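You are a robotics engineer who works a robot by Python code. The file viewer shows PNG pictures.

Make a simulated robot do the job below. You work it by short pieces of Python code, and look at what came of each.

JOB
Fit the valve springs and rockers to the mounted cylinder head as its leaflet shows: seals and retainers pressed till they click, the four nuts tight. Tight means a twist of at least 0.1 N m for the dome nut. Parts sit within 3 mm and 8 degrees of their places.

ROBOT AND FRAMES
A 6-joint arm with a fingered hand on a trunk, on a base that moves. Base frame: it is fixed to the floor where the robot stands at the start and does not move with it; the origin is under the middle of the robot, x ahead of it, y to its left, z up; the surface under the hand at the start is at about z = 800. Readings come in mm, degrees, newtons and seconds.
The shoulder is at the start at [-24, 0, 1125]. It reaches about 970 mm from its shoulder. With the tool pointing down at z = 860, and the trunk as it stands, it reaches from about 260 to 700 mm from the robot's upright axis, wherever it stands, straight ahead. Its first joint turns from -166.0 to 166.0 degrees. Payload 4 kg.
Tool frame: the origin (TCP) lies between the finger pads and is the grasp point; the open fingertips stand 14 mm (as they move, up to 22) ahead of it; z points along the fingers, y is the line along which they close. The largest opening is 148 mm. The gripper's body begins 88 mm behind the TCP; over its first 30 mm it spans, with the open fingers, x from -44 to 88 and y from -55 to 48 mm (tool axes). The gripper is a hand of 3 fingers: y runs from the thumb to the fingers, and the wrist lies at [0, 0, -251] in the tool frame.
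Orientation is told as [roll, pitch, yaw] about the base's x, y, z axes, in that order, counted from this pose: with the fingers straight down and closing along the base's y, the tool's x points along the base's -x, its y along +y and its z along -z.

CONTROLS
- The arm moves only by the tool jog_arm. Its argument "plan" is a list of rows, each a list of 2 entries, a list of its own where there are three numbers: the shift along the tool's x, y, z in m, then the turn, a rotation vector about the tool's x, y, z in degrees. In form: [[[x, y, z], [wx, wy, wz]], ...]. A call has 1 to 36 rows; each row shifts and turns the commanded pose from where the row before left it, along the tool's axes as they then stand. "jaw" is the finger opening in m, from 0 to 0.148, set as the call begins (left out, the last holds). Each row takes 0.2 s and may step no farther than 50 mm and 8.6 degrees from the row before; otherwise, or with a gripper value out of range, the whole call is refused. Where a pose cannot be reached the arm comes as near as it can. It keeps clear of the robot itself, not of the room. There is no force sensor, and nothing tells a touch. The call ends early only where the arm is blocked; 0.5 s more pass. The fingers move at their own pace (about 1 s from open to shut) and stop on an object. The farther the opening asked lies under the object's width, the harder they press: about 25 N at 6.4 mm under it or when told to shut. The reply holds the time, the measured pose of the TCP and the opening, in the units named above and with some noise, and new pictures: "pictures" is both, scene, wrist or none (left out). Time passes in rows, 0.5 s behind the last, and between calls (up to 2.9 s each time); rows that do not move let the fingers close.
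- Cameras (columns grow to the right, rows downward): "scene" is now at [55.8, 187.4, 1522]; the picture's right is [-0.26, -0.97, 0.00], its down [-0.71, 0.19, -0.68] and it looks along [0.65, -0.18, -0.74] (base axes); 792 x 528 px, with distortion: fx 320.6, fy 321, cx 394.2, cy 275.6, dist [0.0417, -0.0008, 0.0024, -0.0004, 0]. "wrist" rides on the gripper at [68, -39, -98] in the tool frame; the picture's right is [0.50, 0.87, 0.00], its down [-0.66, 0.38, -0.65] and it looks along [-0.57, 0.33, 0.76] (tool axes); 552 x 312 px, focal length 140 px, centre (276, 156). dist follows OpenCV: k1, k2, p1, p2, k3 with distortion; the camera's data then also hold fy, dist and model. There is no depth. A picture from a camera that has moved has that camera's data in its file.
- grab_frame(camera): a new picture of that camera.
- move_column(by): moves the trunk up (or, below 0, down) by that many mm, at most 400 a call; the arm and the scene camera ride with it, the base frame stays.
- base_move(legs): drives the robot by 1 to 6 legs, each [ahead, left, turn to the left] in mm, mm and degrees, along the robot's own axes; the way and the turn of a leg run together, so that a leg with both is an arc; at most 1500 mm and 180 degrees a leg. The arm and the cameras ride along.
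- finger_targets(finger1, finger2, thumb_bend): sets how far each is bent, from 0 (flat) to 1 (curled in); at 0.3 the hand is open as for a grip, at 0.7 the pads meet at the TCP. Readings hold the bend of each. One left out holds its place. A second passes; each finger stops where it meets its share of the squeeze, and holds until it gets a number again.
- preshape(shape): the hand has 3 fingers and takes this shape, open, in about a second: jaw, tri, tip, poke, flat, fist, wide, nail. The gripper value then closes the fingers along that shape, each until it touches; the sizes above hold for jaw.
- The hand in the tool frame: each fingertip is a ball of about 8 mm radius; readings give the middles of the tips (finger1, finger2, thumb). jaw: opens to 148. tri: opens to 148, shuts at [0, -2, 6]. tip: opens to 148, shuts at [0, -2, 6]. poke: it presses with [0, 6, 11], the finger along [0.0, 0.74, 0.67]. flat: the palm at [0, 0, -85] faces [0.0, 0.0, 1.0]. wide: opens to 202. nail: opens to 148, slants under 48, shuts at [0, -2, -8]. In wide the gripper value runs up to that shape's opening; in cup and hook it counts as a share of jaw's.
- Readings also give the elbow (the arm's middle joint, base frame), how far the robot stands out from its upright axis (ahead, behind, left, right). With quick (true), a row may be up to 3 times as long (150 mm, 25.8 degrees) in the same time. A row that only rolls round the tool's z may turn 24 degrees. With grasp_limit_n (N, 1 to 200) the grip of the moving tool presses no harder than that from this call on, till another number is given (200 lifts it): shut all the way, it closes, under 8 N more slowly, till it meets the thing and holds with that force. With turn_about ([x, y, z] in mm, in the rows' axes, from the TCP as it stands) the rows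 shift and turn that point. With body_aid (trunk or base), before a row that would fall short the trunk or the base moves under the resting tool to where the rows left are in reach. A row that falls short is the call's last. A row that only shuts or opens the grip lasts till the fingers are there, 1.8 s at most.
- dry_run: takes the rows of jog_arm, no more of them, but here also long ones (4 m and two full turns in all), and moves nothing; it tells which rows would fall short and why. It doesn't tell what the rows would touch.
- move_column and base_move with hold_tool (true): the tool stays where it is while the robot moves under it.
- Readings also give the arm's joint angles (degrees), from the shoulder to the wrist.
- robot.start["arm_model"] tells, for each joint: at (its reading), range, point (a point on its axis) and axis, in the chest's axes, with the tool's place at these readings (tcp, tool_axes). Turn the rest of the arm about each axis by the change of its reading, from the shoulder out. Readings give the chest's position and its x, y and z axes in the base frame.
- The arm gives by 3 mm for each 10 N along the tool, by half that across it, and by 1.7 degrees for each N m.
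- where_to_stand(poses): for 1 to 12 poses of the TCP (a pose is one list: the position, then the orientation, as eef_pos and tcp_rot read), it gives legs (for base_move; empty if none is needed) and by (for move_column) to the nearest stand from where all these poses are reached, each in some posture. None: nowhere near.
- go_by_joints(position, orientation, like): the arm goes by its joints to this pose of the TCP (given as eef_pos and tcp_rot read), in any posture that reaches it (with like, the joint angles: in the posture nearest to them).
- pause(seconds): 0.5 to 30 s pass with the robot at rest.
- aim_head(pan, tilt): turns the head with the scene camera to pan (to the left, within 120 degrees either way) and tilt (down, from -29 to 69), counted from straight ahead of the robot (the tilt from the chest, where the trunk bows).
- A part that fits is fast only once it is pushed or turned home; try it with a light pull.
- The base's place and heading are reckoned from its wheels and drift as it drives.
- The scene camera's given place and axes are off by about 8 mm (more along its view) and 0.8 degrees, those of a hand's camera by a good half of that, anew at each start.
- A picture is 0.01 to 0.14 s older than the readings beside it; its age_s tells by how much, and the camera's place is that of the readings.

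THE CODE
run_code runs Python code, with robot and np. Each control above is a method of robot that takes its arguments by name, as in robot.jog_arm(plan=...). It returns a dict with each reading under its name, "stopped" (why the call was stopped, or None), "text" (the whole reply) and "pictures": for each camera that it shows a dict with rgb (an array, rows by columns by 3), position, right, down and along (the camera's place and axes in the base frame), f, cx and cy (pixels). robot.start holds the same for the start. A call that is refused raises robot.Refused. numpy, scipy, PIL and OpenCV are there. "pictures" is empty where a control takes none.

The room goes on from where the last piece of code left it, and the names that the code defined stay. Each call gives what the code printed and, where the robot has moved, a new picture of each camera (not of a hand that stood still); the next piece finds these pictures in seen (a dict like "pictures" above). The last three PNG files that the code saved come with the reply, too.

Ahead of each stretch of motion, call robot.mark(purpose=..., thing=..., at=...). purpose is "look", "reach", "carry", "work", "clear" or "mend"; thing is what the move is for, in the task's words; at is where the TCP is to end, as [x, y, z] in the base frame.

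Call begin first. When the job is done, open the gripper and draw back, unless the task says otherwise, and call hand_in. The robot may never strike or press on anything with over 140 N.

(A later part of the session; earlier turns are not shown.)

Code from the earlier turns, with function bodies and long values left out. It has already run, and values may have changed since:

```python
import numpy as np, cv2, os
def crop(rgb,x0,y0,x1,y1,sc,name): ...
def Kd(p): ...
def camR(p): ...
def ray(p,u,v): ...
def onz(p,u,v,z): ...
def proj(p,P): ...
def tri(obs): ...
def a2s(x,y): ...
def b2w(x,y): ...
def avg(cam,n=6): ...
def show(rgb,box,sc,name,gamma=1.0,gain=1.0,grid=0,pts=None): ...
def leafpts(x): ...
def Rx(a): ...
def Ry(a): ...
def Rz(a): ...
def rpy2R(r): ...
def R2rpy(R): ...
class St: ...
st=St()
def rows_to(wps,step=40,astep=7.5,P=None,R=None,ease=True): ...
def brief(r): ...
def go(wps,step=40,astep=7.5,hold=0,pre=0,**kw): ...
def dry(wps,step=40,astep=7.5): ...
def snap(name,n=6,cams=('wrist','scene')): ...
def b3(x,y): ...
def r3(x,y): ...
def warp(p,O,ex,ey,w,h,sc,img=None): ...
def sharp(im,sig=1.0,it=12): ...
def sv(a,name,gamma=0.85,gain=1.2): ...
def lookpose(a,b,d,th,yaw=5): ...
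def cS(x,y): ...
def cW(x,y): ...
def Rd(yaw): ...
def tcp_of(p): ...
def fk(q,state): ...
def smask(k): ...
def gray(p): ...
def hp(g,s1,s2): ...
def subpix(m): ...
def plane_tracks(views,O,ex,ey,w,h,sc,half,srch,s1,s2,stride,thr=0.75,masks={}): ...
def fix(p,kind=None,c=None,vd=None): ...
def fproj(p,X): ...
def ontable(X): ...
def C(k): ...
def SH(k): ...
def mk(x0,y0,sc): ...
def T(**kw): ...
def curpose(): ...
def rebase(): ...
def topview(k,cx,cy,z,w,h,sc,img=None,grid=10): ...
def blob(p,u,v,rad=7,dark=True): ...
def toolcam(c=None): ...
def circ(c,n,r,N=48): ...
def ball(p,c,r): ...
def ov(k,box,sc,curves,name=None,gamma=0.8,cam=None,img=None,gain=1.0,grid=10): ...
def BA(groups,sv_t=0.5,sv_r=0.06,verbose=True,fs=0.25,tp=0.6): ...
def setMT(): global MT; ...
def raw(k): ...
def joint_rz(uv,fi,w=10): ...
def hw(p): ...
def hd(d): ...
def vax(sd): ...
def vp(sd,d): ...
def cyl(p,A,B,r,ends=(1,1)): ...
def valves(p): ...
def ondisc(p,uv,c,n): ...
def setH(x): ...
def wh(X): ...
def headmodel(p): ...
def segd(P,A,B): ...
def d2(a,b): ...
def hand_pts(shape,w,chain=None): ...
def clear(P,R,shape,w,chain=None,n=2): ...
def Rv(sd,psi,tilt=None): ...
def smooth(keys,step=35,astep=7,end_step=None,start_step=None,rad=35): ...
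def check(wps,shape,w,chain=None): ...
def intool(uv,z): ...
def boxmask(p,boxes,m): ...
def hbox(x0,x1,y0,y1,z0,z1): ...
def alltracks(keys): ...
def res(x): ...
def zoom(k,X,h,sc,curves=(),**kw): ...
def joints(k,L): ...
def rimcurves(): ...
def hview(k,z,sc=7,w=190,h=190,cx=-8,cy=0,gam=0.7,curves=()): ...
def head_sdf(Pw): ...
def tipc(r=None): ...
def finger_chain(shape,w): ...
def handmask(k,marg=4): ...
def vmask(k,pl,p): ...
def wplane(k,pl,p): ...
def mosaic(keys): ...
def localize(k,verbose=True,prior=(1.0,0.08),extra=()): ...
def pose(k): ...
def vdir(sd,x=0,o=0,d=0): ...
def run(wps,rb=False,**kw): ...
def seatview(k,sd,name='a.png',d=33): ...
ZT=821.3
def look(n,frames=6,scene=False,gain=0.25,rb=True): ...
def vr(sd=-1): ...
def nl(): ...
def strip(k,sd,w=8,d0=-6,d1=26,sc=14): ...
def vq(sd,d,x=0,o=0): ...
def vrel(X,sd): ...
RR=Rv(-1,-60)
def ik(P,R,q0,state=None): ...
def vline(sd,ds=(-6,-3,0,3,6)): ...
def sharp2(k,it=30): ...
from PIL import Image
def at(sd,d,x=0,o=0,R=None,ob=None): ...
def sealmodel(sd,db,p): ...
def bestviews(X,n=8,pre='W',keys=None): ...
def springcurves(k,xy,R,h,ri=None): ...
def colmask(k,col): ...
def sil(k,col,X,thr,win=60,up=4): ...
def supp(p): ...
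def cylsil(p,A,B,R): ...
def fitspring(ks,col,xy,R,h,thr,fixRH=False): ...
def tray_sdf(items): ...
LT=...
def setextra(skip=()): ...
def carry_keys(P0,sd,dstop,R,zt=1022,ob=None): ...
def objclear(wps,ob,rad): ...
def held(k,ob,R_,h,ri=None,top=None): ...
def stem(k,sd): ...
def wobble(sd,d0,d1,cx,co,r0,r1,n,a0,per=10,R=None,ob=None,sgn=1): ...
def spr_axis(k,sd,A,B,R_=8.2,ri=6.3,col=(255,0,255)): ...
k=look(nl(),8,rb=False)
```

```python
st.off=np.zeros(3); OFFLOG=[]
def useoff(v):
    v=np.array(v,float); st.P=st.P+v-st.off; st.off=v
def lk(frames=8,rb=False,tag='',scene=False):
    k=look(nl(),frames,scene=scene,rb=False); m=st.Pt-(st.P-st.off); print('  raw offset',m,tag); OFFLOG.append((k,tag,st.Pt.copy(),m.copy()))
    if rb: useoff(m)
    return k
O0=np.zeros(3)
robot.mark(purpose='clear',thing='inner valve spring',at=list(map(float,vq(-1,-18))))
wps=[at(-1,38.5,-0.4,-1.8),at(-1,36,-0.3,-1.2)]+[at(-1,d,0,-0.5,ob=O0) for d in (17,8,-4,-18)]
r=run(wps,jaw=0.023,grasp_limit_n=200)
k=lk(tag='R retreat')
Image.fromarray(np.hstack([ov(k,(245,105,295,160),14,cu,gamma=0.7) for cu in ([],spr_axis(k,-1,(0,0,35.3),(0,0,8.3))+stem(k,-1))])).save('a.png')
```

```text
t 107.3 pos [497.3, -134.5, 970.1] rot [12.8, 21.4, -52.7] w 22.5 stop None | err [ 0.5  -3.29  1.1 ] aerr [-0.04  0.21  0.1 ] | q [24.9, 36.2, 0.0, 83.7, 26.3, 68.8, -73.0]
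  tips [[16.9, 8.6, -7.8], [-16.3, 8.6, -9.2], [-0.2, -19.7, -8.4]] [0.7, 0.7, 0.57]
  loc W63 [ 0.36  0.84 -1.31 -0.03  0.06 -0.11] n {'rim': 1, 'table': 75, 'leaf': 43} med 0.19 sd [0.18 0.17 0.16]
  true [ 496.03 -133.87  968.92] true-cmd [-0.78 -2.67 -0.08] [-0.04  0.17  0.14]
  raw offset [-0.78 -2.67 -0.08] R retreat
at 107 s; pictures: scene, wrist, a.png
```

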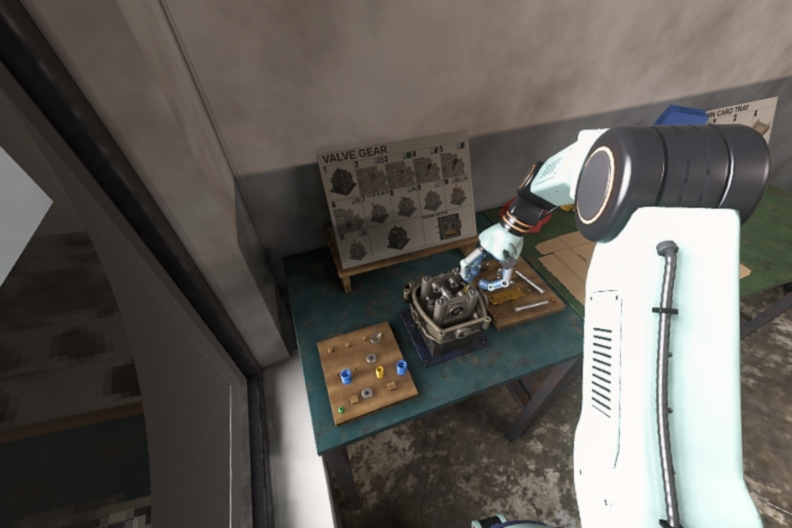

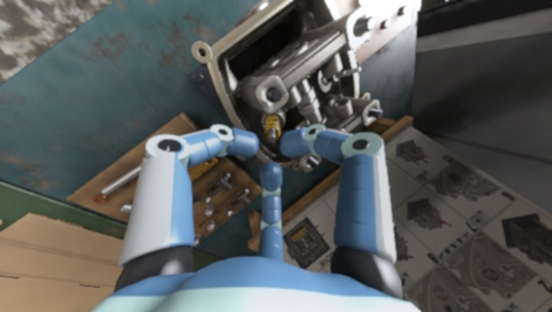

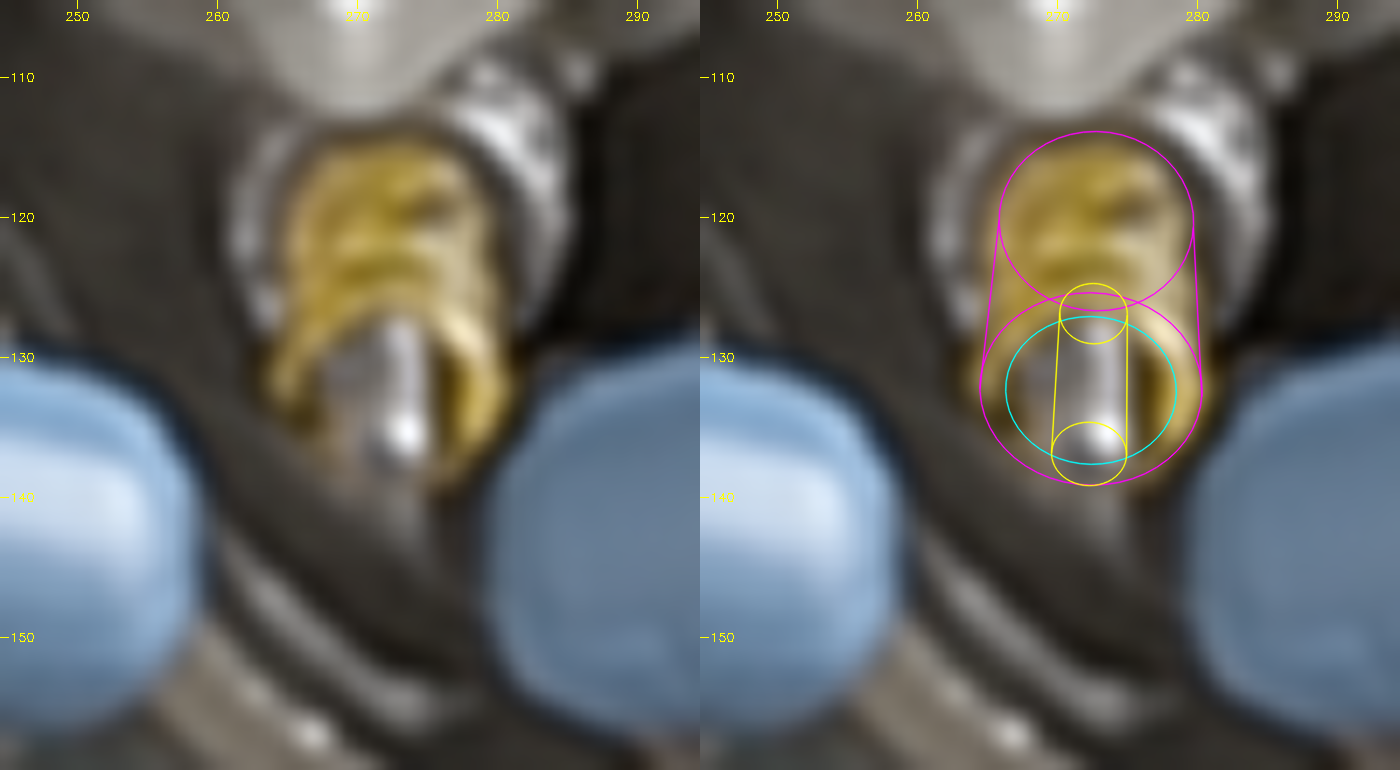

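```python
S2=np.array(LT['out1'][:2]); setextra(('out1',))
for y in (-115,-100,-85,-55,-35,-25,-15,0):
    print(y,clear(np.r_[S2,838],Rd(y),'nail',34,n=2))
```

```text
-115 [(18.6, 'rim', 'f1l0'), (22.8, 'parts', 'f0l2')]
-100 [(12.5, 'parts', 'f0l2'), (15.7, 'rim', 'f1l0')]
-85 [(2.1, 'parts', 'f0l1'), (17.5, 'rim', 'f1l0')]
-55 [(-2.4, 'parts', 'f0l2'), (34.4, 'rim', 'f1l0')]
-35 [(9.2, 'parts', 'f0l2'), (46.7, 'rim', 'palm')]
-25 [(16.3, 'parts', 'f0l2'), (40.0, 'rim', 'f2l0')]
-15 [(23.0, 'parts', 'f0l2'), (30.5, 'rim', 'f2l0')]
0 [(20.5, 'rim', 'f2l0'), (25.9, 'parts', 'f1l2')]
at 107 s; pictures: none, as the robot has not moved
```

```python
Rg=Rd(-28); useoff((0.5,-1.5,3.6))
keys=[(np.array([488,-112,1008.]),None),(np.array([415,40,1003.]),None),(np.r_[S2,935],Rg),(np.r_[S2,869],Rg)]
wps=smooth(keys,step=40,astep=7,start_step=14,end_step=10,rad=45)
check(wps,'nail',33)
robot.mark(purpose='reach',thing='outer valve spring',at=[float(S2[0]),float(S2[1]),838.])
r=run(wps,jaw=0.033,grasp_limit_n=200)
k=lk(6,tag='tray approach')
v=fitspring([k],'b',S2,11.4,30.6,0.2,fixRH=True)
Image.fromarray(np.hstack([zoom(k,np.r_[S2,840],36,11,cu,gamma=0.8) for cu in ([],springcurves(k,S2,11.5,30.6,8.8))])).save('a.png')
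```

```text
rows 11 min clear (18.7, 'tower', 'f2l2') at row 0
t 109.9 pos [395.9, 71.9, 869.3] rot [0.0, 0.2, -28.4] w 32.3 stop None | err [ 3.17 -3.27  0.3 ] aerr [ 0.09  0.18 -0.4 ] | q [-9.7, 26.7, 0.0, 120.0, -2.6, 25.9, -49.8]
  tips [[21.7, 12.2, -8.1], [-20.6, 13.0, -8.0], [0.1, -24.6, -8.3]] [0.66, 0.66, 0.54]
  loc W64 [ 0.86  0.57 -0.23 -0.03 -0.02  0.01] n {'table': 59} med 0.38 sd [0.27 0.21 0.41]
  true [394.63  72.09 868.87] true-cmd [ 1.9  -3.08 -0.13] [ 0.05  0.16 -0.22]
  raw offset [ 2.4  -4.58  3.47] tray approach
[392.72  75.39  11.4   30.6   -0.52] res [0.38]
at 110 s; pictures: scene, wrist, a.png
```

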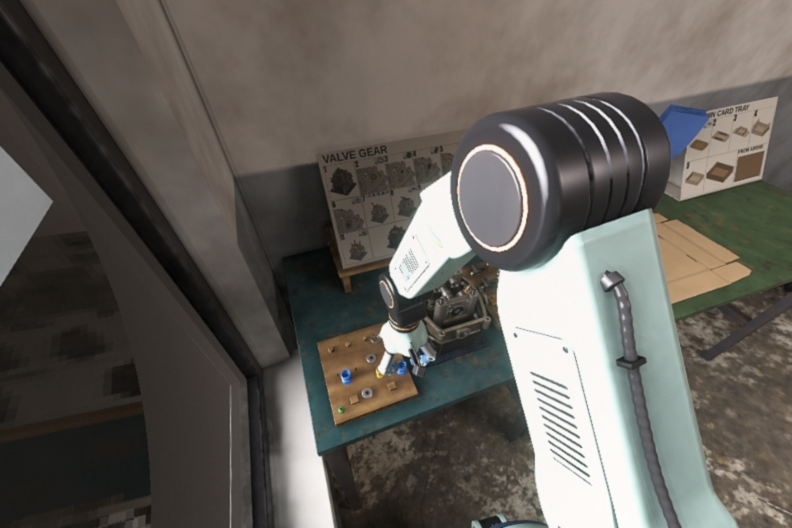

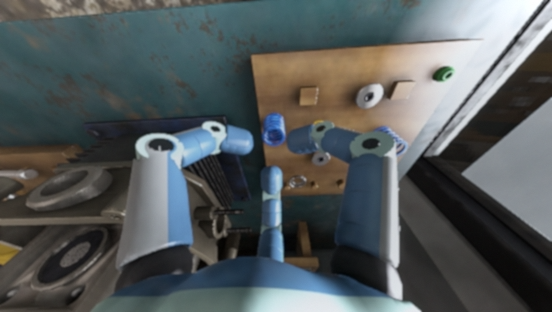

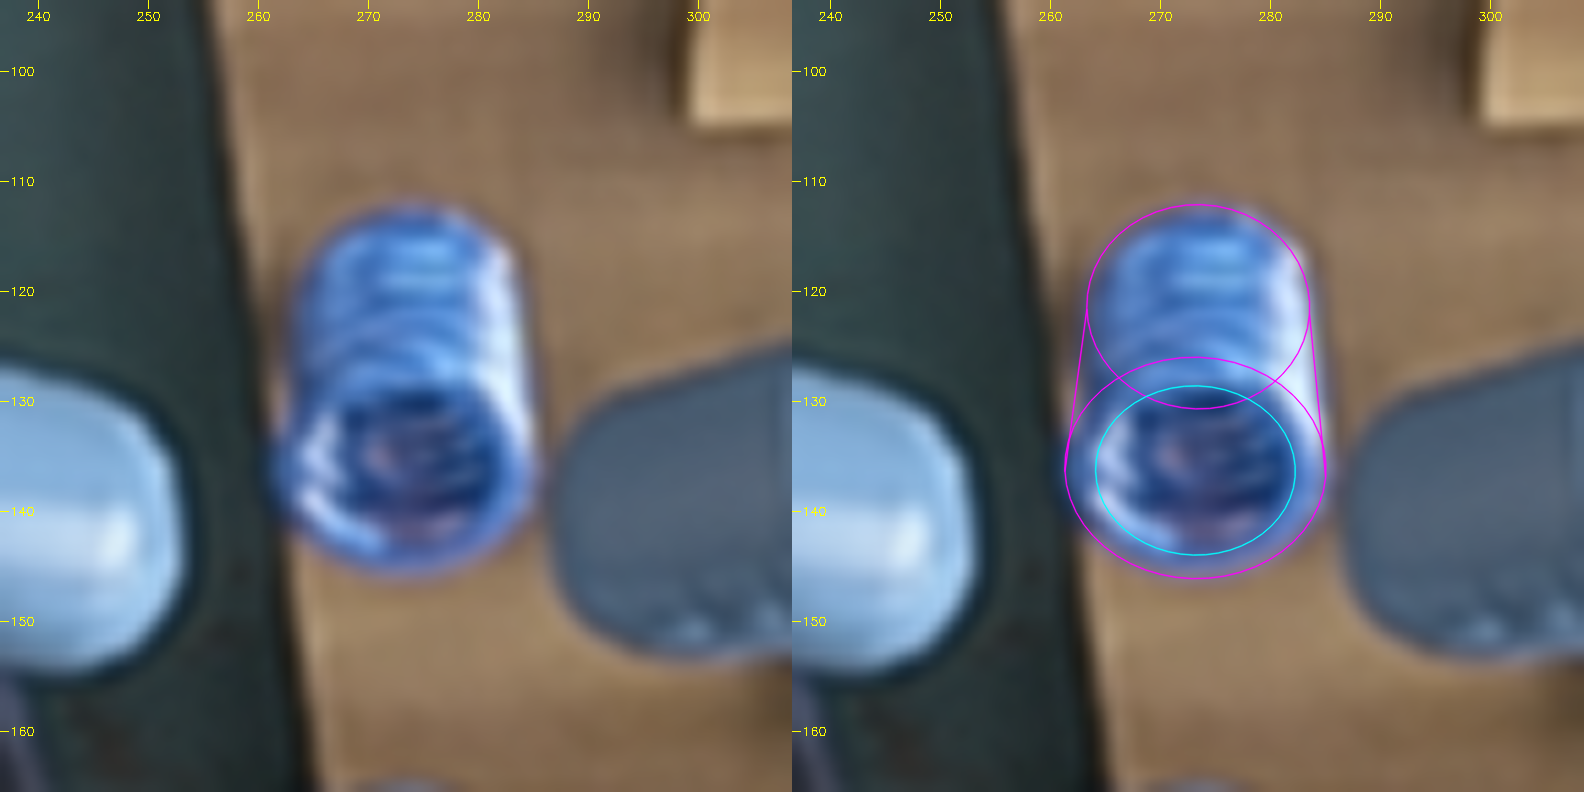

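```python
S2=v[:2]; useoff((2.1,-4.0,3.2))
G=np.r_[S2,838.3]-Rg@np.array([0.3,-0.5,0])
r=run([(np.r_[G[:2],z],Rg,50) for z in (861,851,843,G[2])])
k=lk(6,tag='tray down'); v=fitspring([k],'b',S2,11.4,30.6,0.2,fixRH=True)
print('spring in tool',st.Rt.T@(np.r_[S2,ZT]-st.Pt),tipc())
Image.fromarray(np.hstack([zoom(k,np.r_[S2,840],36,11,cu,gamma=0.8) for cu in ([],springcurves(k,S2,11.5,30.6,8.8))])).save('a.png')
```

```text
t 111.1 pos [393.7, 76.4, 836.1] rot [0.0, 0.1, -28.4] w 32.3 stop None | err [ 0.48  0.71 -2.2 ] aerr [ 0.05  0.09 -0.4 ] | q [-10.1, 31.1, 0.0, 119.9, -3.3, 21.6, -48.6]
  tips [[21.7, 12.2, -8.1], [-20.6, 13.0, -8.0], [0.1, -24.6, -8.3]] [0.66, 0.66, 0.54]
  loc W65 [ 0.05 -0.37  0.45 -0.01  0.01  0.02] n {'table': 40} med 0.36 sd [0.25 0.25 0.39]
  true [392.75  76.29 836.97] true-cmd [-0.47  0.61 -1.33] [ 0.09  0.15 -0.24]
  raw offset [ 1.63 -3.39  1.87] tray down
[404.86  77.75  11.4   30.6    5.25] res [3.93]
spring in tool [-0.45 -0.82 15.67] (array([ 0.31,  0.01, -8.13]), np.float64(24.615619991165307))
at 111 s; pictures: scene, wrist, a.png
```

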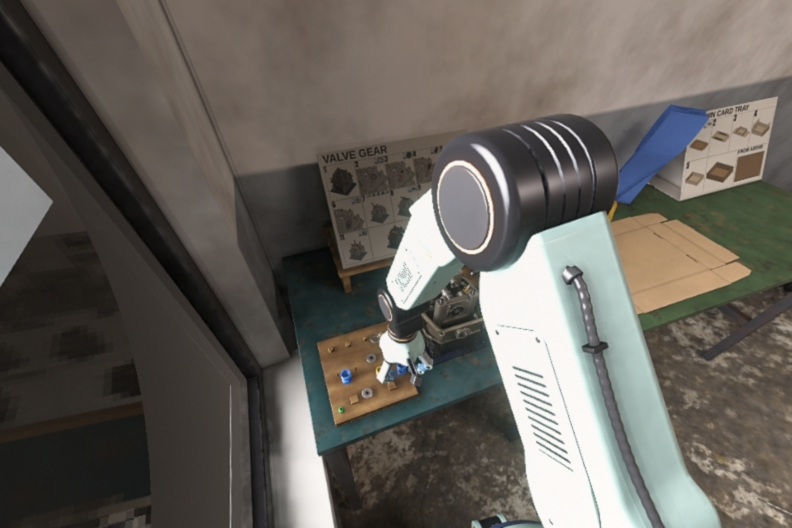

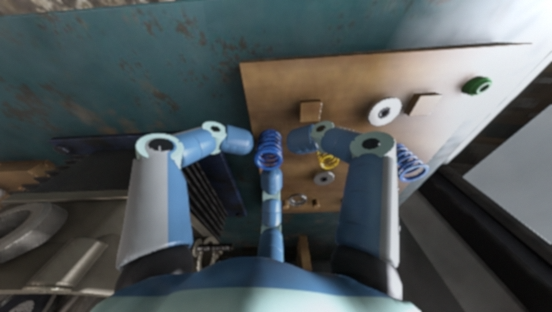

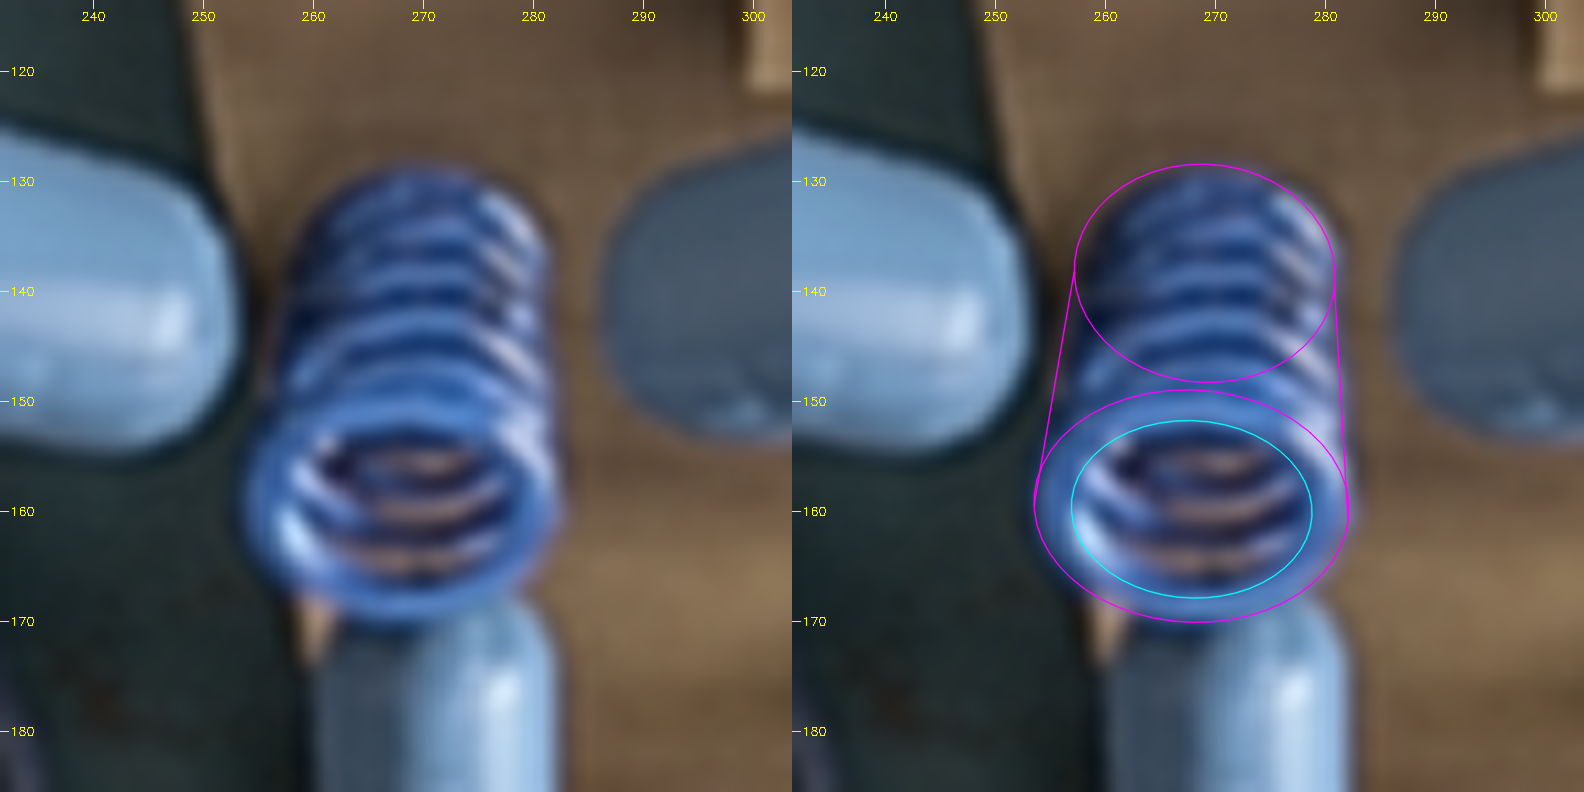

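```python
r=run([(st.P.copy(),st.R.copy(),50)],hold=4,jaw=0.0,grasp_limit_n=5); c,rad=tipc(); print(c,rad)
assert 16<rad<20
obj=np.array([0.2,-0.4,15.4])
robot.mark(purpose='carry',thing='outer valve spring',at=list(map(float,at(-1,35.3)[0])))
P0=st.P.copy(); useoff((0,-0.3,0))
A,B=carry_keys(st.P,-1,0,RR)
keys=[(np.r_[st.P[:2],900],Rg),(np.array([410,48,1012.]),None),(np.array([482,-108,1024.]),None),(B,RR),(A,RR)]
wps=smooth(keys,step=40,astep=7,start_step=8,end_step=7,rad=45)
assert check(wps,'nail',20)>6; objclear(wps,obj,11.5)
r=run(wps)
k=lk(tag='R approach'); vr()
Image.fromarray(np.hstack([ov(k,(245,110,295,175),14,cu,gamma=0.7) for cu in ([],held(k,obj,11.5,30.6,8.8)+spr_axis(k,-1,(0,0.4,35.3),(0,0.5,8.3),col=(255,255,0)))])).save('a.png')
```

```text
t 112.8 pos [393.4, 76.4, 836.3] rot [0.0, 0.1, -28.4] w 19.8 stop None | err [ 0.18  0.71 -2.  ] aerr [ 0.05  0.09 -0.4 ] | q [-10.1, 31.1, 0.0, 119.9, -3.3, 21.6, -48.6]
  tips [[14.2, 7.7, -9.4], [-15.0, 8.2, -8.2], [1.1, -18.5, -9.0]] [0.71, 0.71, 0.58]
[-0.56 -1.3  -8.87] 17.283897992199797
rows 14 min clear (16.3, 'parts', 'f0l2') at row 0
object clear (14.5945484908692, 'cradle') row 13
t 116.0 pos [501.4, -132.8, 966.6] rot [12.9, 21.6, -52.4] w 19.6 stop None | err [ 4.21 -2.29  0.16] aerr [0.17 0.26 0.36] | q [24.5, 36.8, 0.0, 83.0, 26.4, 68.7, -72.8]
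  tips [[14.2, 7.7, -9.4], [-14.9, 7.6, -9.3], [1.1, -18.5, -9.0]] [0.71, 0.71, 0.58]
  loc W66 [-0.12  0.83 -0.91  0.06  0.01  0.01] n {'rim': 1, 'table': 73, 'leaf': 47} med 0.16 sd [0.17 0.17 0.16]
  true [ 499.72 -131.62  966.02] true-cmd [ 2.53 -1.11 -0.42] [0.08 0.18 0.27]
  raw offset [ 2.53 -1.41 -0.42] R approach
  valve-rel: true [ 2.35  1.35 -0.18] cmd [ 0.  0. -0.] tipcentre [-0.32 -1.42 -9.23] r 17.1
at 116 s; pictures: scene, wrist, a.png
```

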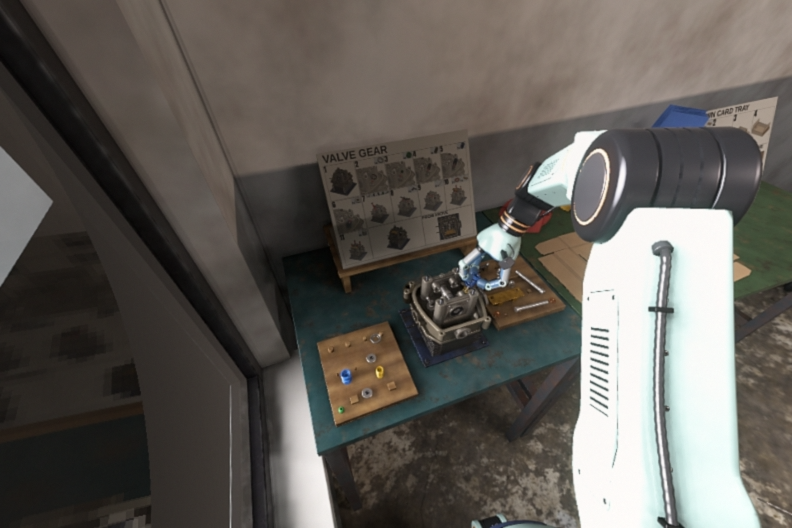

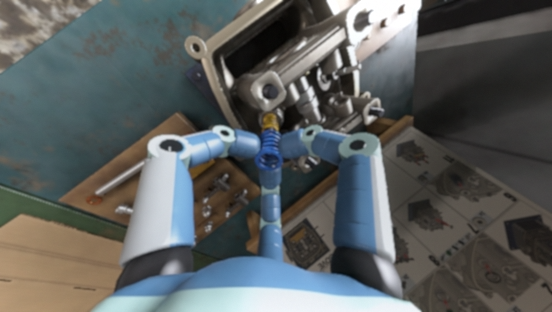

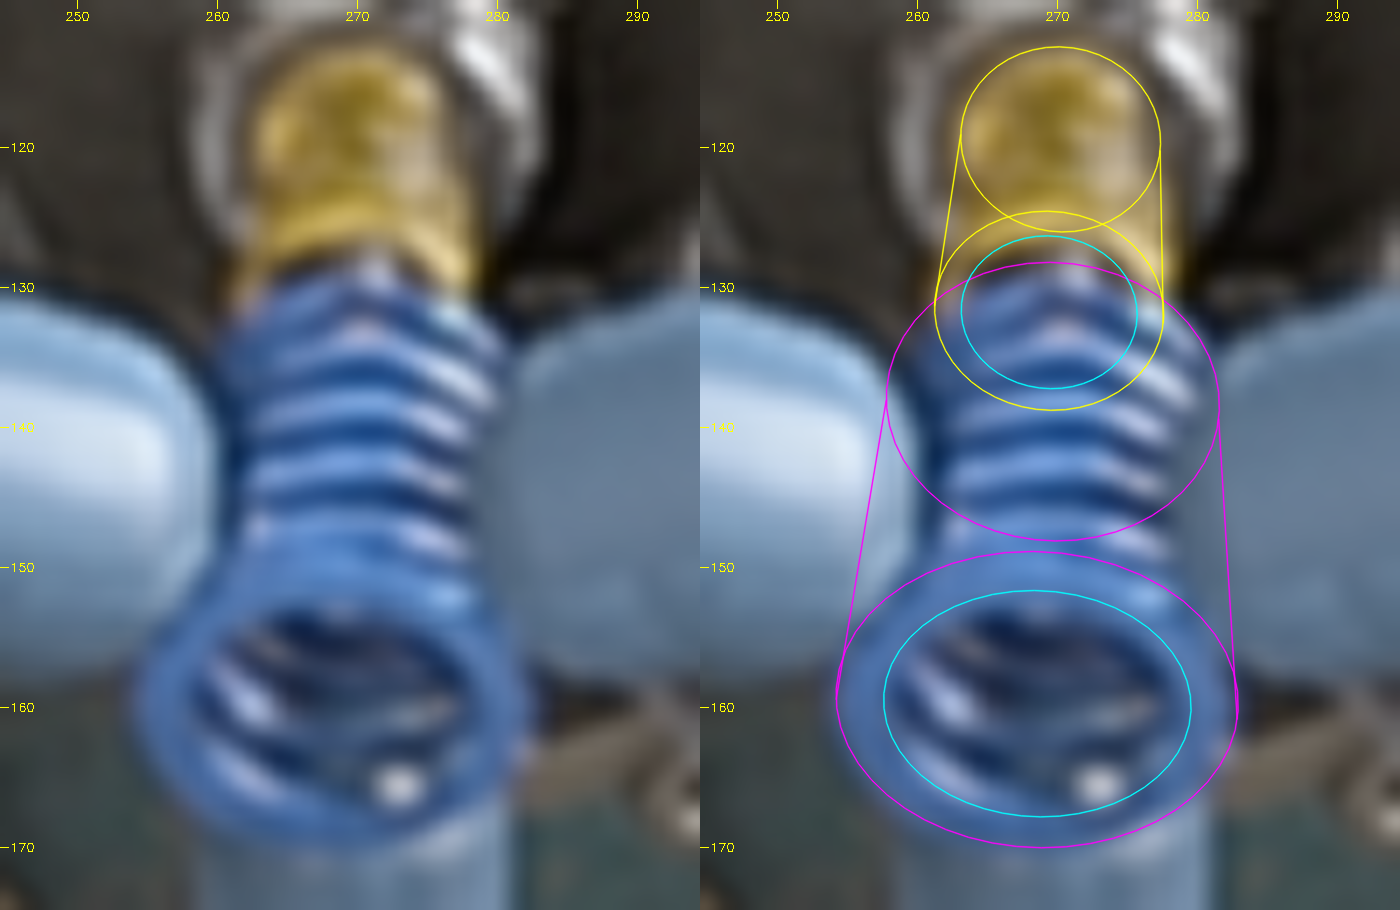

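```python
useoff(OFFLOG[-1][3]); obj=np.array([0.1,-0.3,15.2])
r=run([at(-1,2.5,0,0.2),at(-1,6.5,0,0.1)])
k=lk(tag='R near'); vr()
Image.fromarray(np.hstack([ov(k,(245,110,295,175),14,cu,gamma=0.7) for cu in ([],held(k,obj,11.5,30.6,8.8)+spr_axis(k,-1,(0,0.4,35.3),(0,0.5,8.3),col=(255,255,0)))])).save('a.png')
```

```text
t 116.8 pos [498.4, -127.9, 961.2] rot [12.9, 21.6, -52.5] w 19.6 stop None | err [ 1.58 -0.12  0.87] aerr [0.17 0.26 0.26] | q [24.3, 36.5, 0.0, 84.5, 26.7, 67.6, -73.1]
  tips [[14.2, 7.7, -9.4], [-14.9, 7.6, -9.3], [1.1, -18.5, -9.0]] [0.71, 0.71, 0.58]
  loc W67 [-0.93 -1.21 -0.49 -0.08 -0.07  0.05] n {'rim': 1, 'table': 72, 'leaf': 42} med 0.14 sd [0.18 0.17 0.16]
  true [ 496.61 -127.48  961.43] true-cmd [-0.21  0.3   1.1 ] [0.03 0.18 0.25]
  raw offset [ 2.32 -1.11  0.68] R near
  valve-rel: true [-0.25 -0.66  5.64] cmd [0.  0.1 6.5] tipcentre [-0.32 -1.42 -9.23] r 17.1
at 117 s; pictures: scene, wrist, a.png
```

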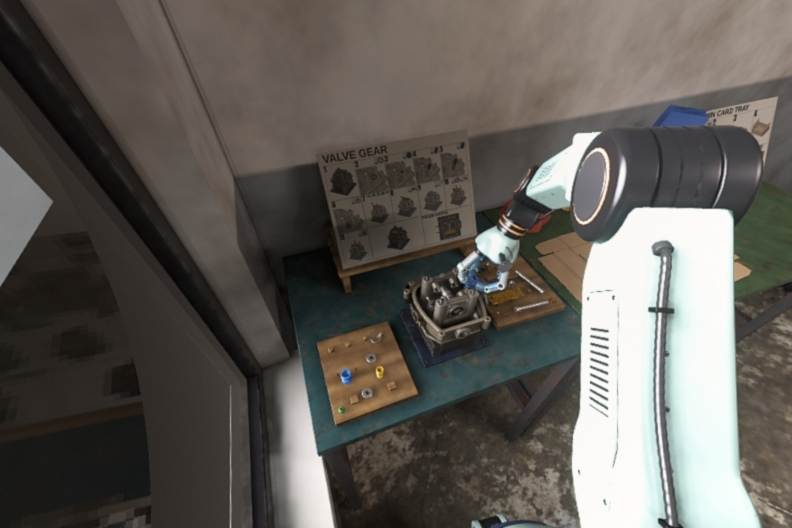

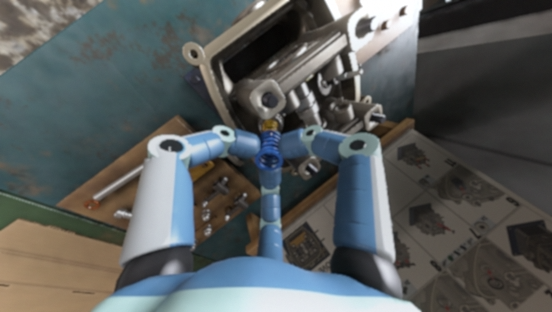

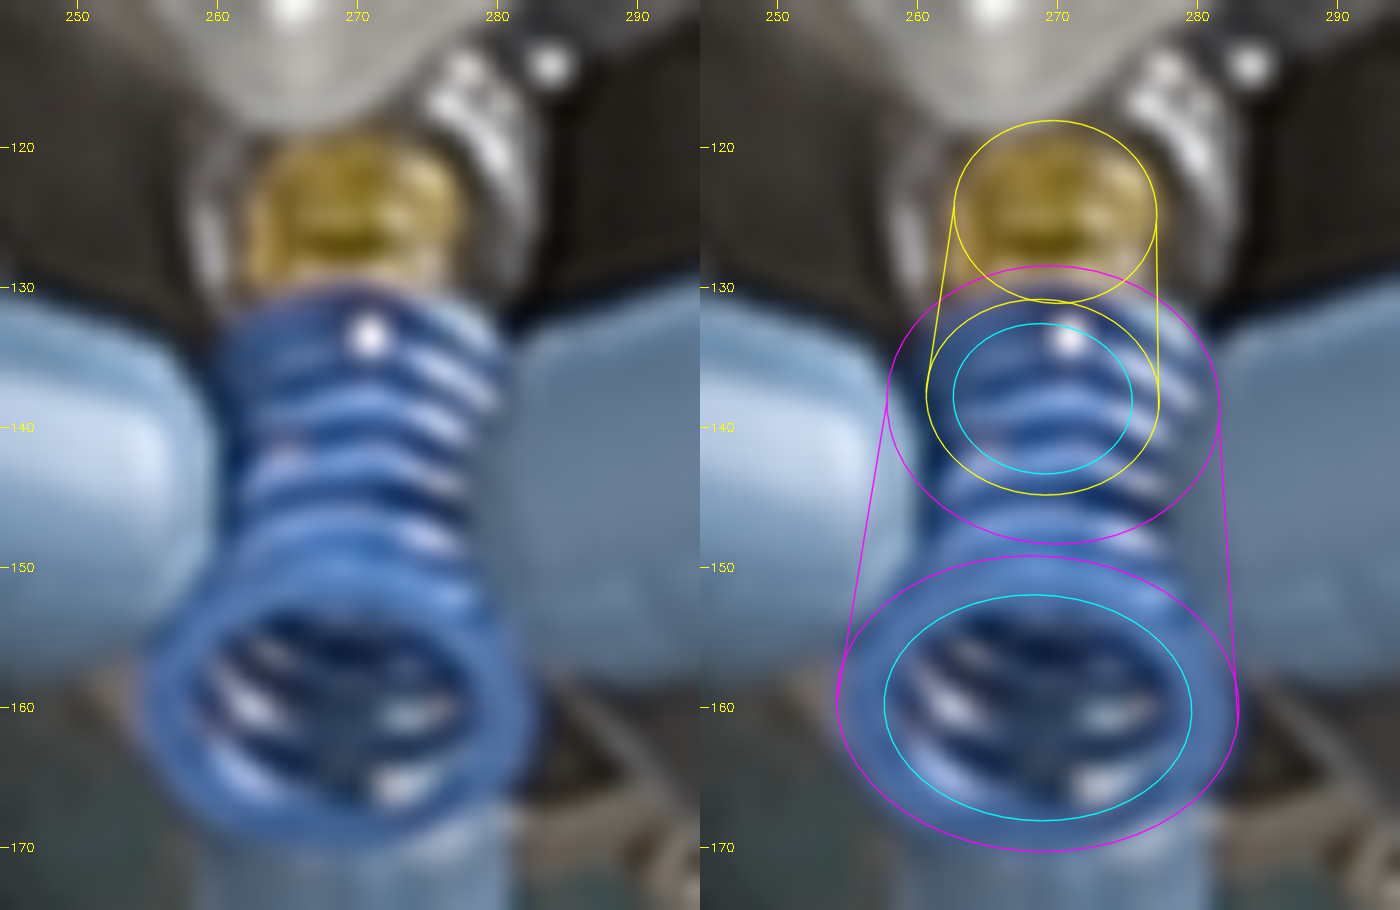

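```python
r=run([at(-1,7.5,0,0.9),at(-1,9.5,0,0.9),at(-1,11.5,0,0.7),at(-1,14,0,0.5)])
k=lk(tag='R near'); vr()
Image.fromarray(np.hstack([ov(k,(245,110,295,175),14,cu,gamma=0.7) for cu in ([],held(k,obj,11.5,30.6,8.8)+spr_axis(k,-1,(0,0.4,35.3),(0,0.5,8.3),col=(255,255,0)))])).save('a.png')
```

```text
t 117.9 pos [496.9, -127.4, 954.1] rot [12.9, 21.5, -52.5] w 19.6 stop None | err [ 0.31 -2.4   0.74] aerr [0.09 0.2  0.26] | q [24.2, 36.8, 0.0, 85.1, 26.9, 66.6, -73.5]
  tips [[14.2, 7.7, -9.4], [-13.4, 7.4, -9.2], [1.1, -18.5, -9.0]] [0.71, 0.71, 0.58]
  loc W68 [-0.47  0.14 -0.    0.02  0.01  0.02] n {'rim': 1, 'table': 67, 'leaf': 43} med 0.14 sd [0.17 0.16 0.16]
  true [ 495.22 -126.4   954.65] true-cmd [-1.37 -1.39  1.29] [0.05 0.15 0.25]
  raw offset [ 1.16 -2.8   0.88] R near
  valve-rel: true [-1.55  1.1  12.29] cmd [ 0.   0.5 14. ] tipcentre [ 0.5  -1.83 -9.2 ] r 16.7
at 118 s; pictures: scene, wrist, a.png
```

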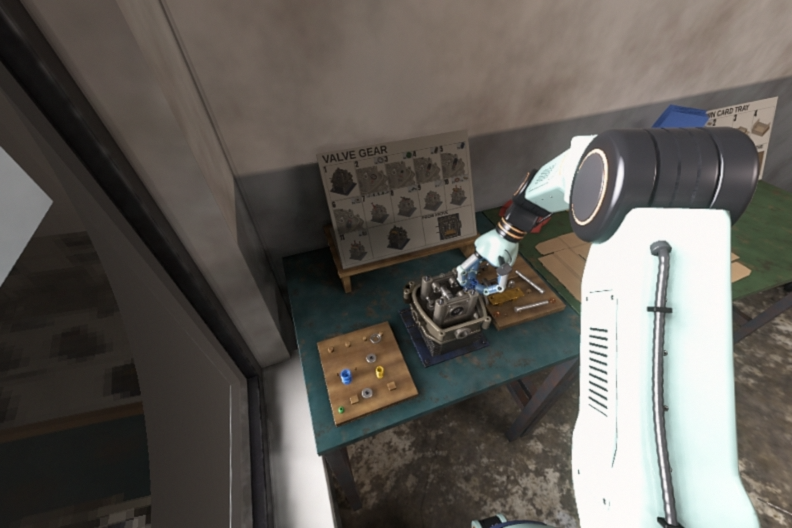

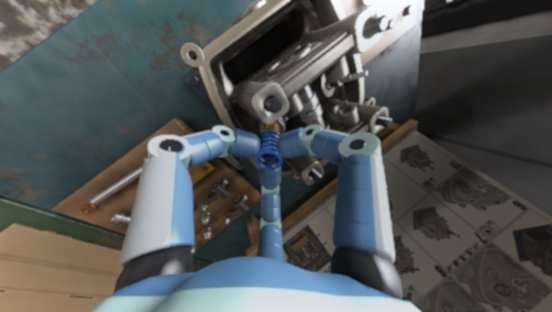

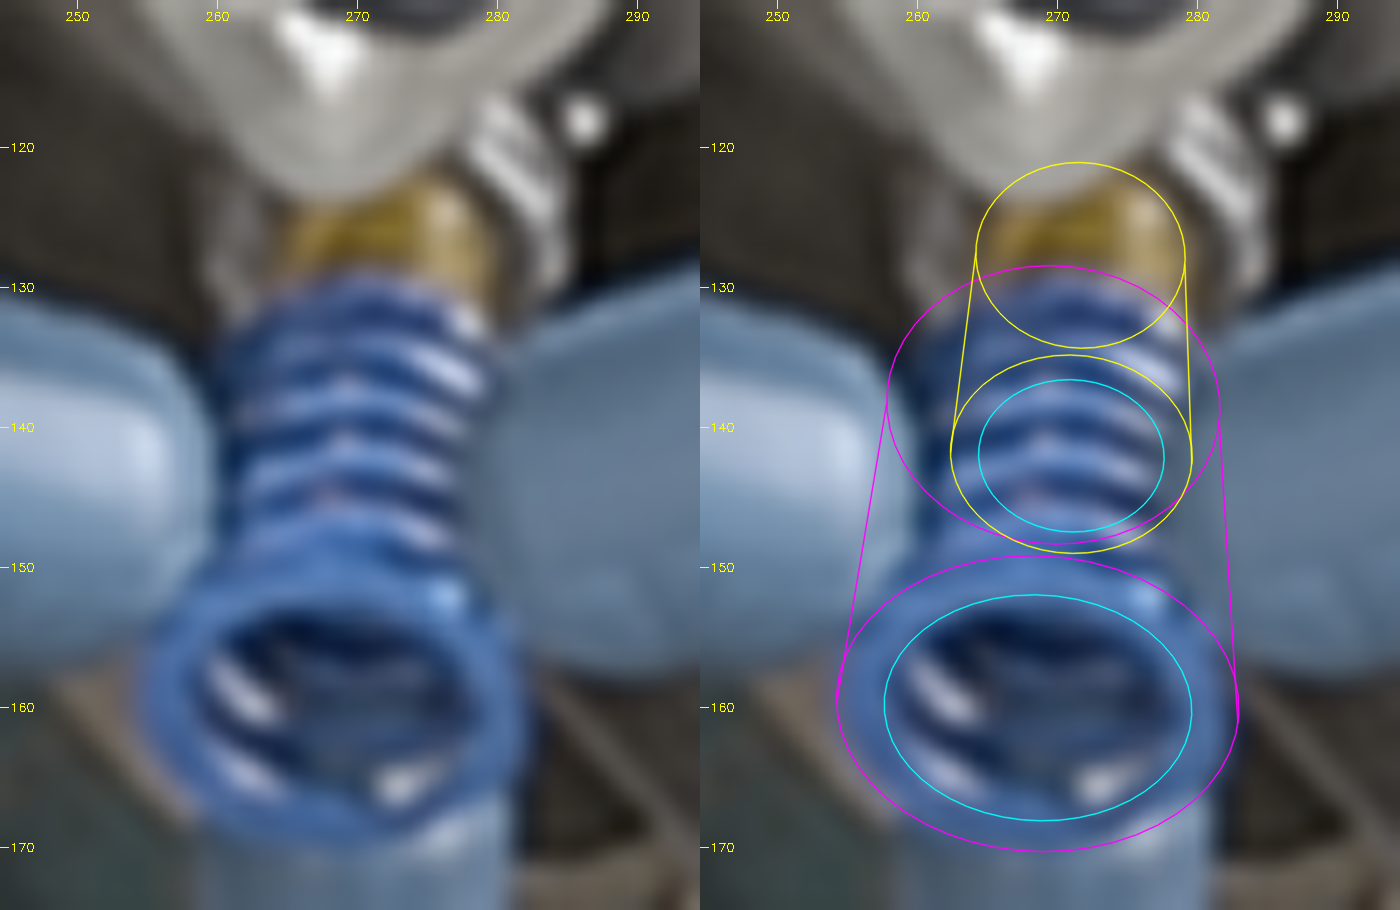

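```python
r=run([at(-1,d,1.4,-0.9) for d in (17,21,25,29,32,34.5,36.5,38)])
k=lk(tag='R down'); vr()
Image.fromarray(np.hstack([ov(k,(245,120,295,185),14,cu,gamma=0.7) for cu in ([],spr_axis(k,-1,(0,0,35.3),(0,0,4.7),11.5,8.8)+stem(k,-1))])).save('a.png')
```

```text
t 119.9 pos [497.5, -114.6, 934.9] rot [12.9, 21.4, -52.5] w 19.6 stop None | err [ 0.47 -1.01  2.74] aerr [0.01 0.14 0.26] | q [22.9, 38.0, 0.0, 86.7, 27.7, 63.7, -73.9]
  tips [[14.8, 7.0, -8.6], [-13.4, 7.4, -9.2], [1.1, -18.5, -9.0]] [0.71, 0.71, 0.57]
  loc W69 [ 0.1   0.21  0.54  0.04 -0.08  0.05] n {'rim': 1, 'table': 38, 'leaf': 38} med 0.1 sd [0.16 0.17 0.16]
  true [ 495.96 -114.93  934.67] true-cmd [-1.07 -1.34  2.52] [0.04 0.17 0.25]
  raw offset [ 1.46 -2.75  2.1 ] R down
  valve-rel: true [ 0.16 -0.84 35.19] cmd [ 1.4 -0.9 38. ] tipcentre [ 0.57 -1.79 -8.93] r 16.7
at 120 s; pictures: scene, wrist, a.png
```

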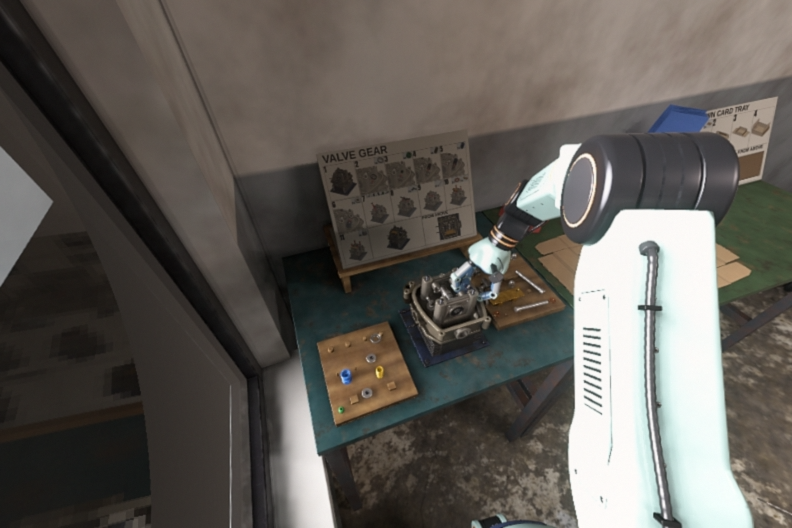

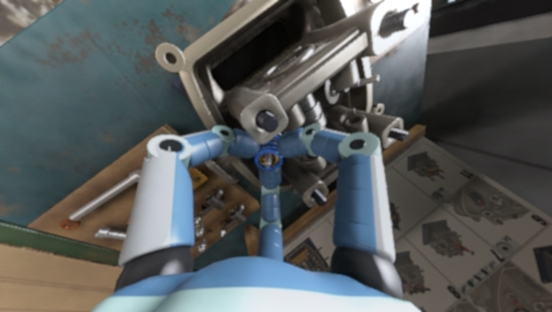

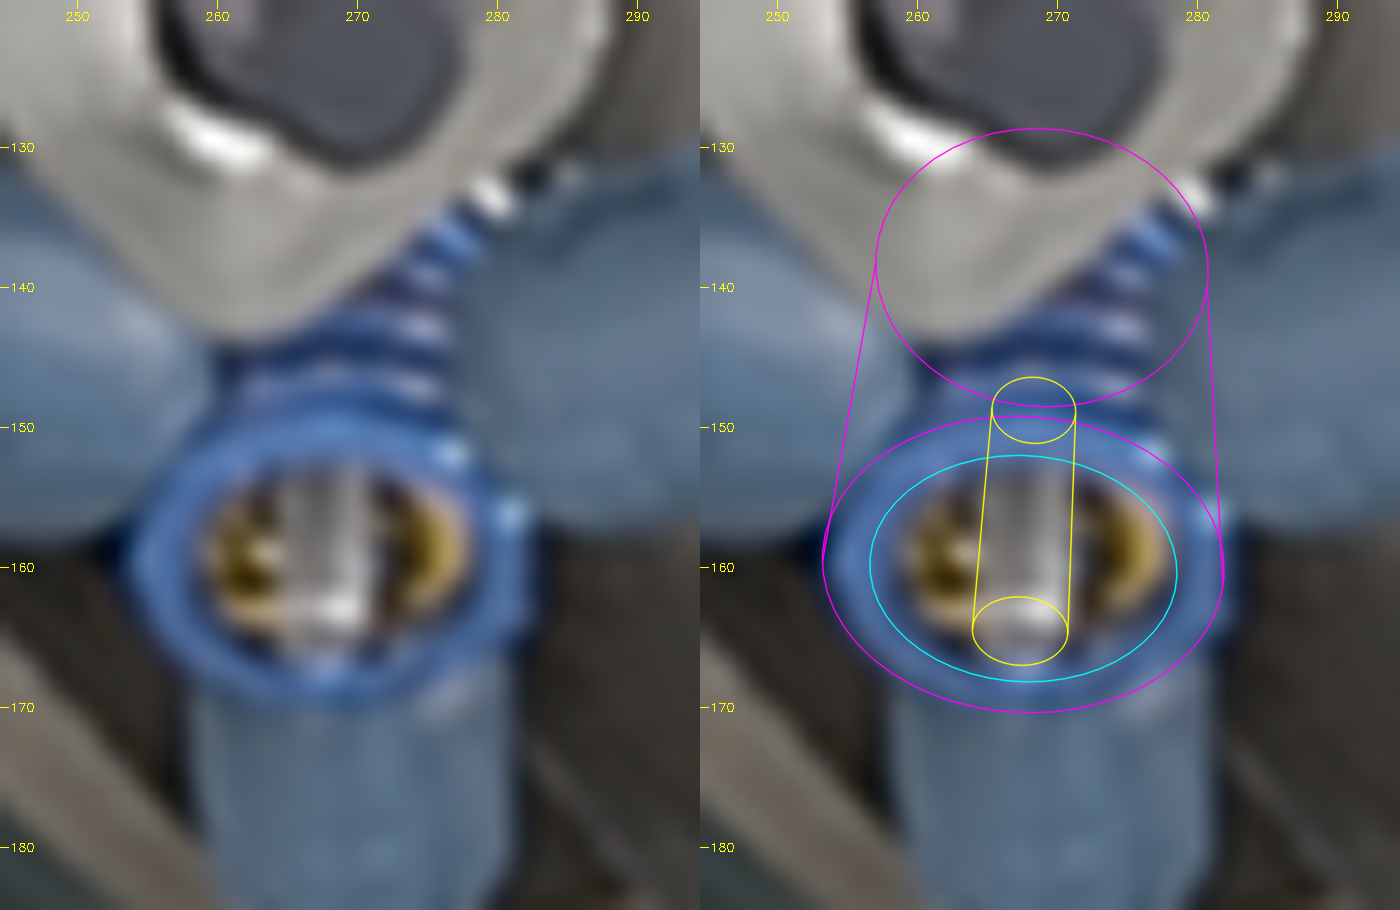

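```python
robot.mark(purpose='clear',thing='outer valve spring',at=list(map(float,vq(-1,-18))))
wps=[at(-1,38.3,1.3,-0.6),at(-1,37,1.2,-0.4)]+[at(-1,d,1.0,-0.3,ob=O0) for d in (16,7,-4,-18)]
r=run(wps,jaw=0.029,grasp_limit_n=200)
k=lk(tag='R retreat')
Image.fromarray(np.hstack([ov(k,(245,105,295,160),14,cu,gamma=0.7) for cu in ([],spr_axis(k,-1,(0,0,35.3),(0,0,4.7),11.5,8.8)+stem(k,-1))])).save('a.png')
X=np.array([440.8,138.1,826])
Image.fromarray(np.vstack([np.hstack([zoom(q,X,26,11,[],gamma=0.9) for q in qs]) for qs in (('W40','W9','W53'),('W54','W32','W65'))])).save('b.png')
```

```text
t 122.2 pos [499.6, -133.1, 969.1] rot [12.9, 21.4, -52.5] w 29.4 stop None | err [ 1.79 -1.8   0.18] aerr [0.01 0.14 0.26] | q [24.7, 36.1, 0.0, 83.6, 26.4, 68.9, -72.9]
  tips [[18.7, 10.8, -8.9], [-18.8, 10.6, -8.2], [0.3, -23.6, -8.0]] [0.67, 0.67, 0.55]
  loc W70 [-1.63 -0.18 -0.57 -0.08 -0.03  0.1 ] n {'rim': 1, 'table': 73, 'leaf': 38} med 0.14 sd [0.18 0.17 0.17]
  true [ 495.94 -132.45  969.63] true-cmd [-1.87 -1.15  0.71] [0.01 0.11 0.2 ]
  raw offset [ 0.66 -2.56  0.29] R retreat
at 122 s; pictures: scene, wrist, a.png, b.png
```

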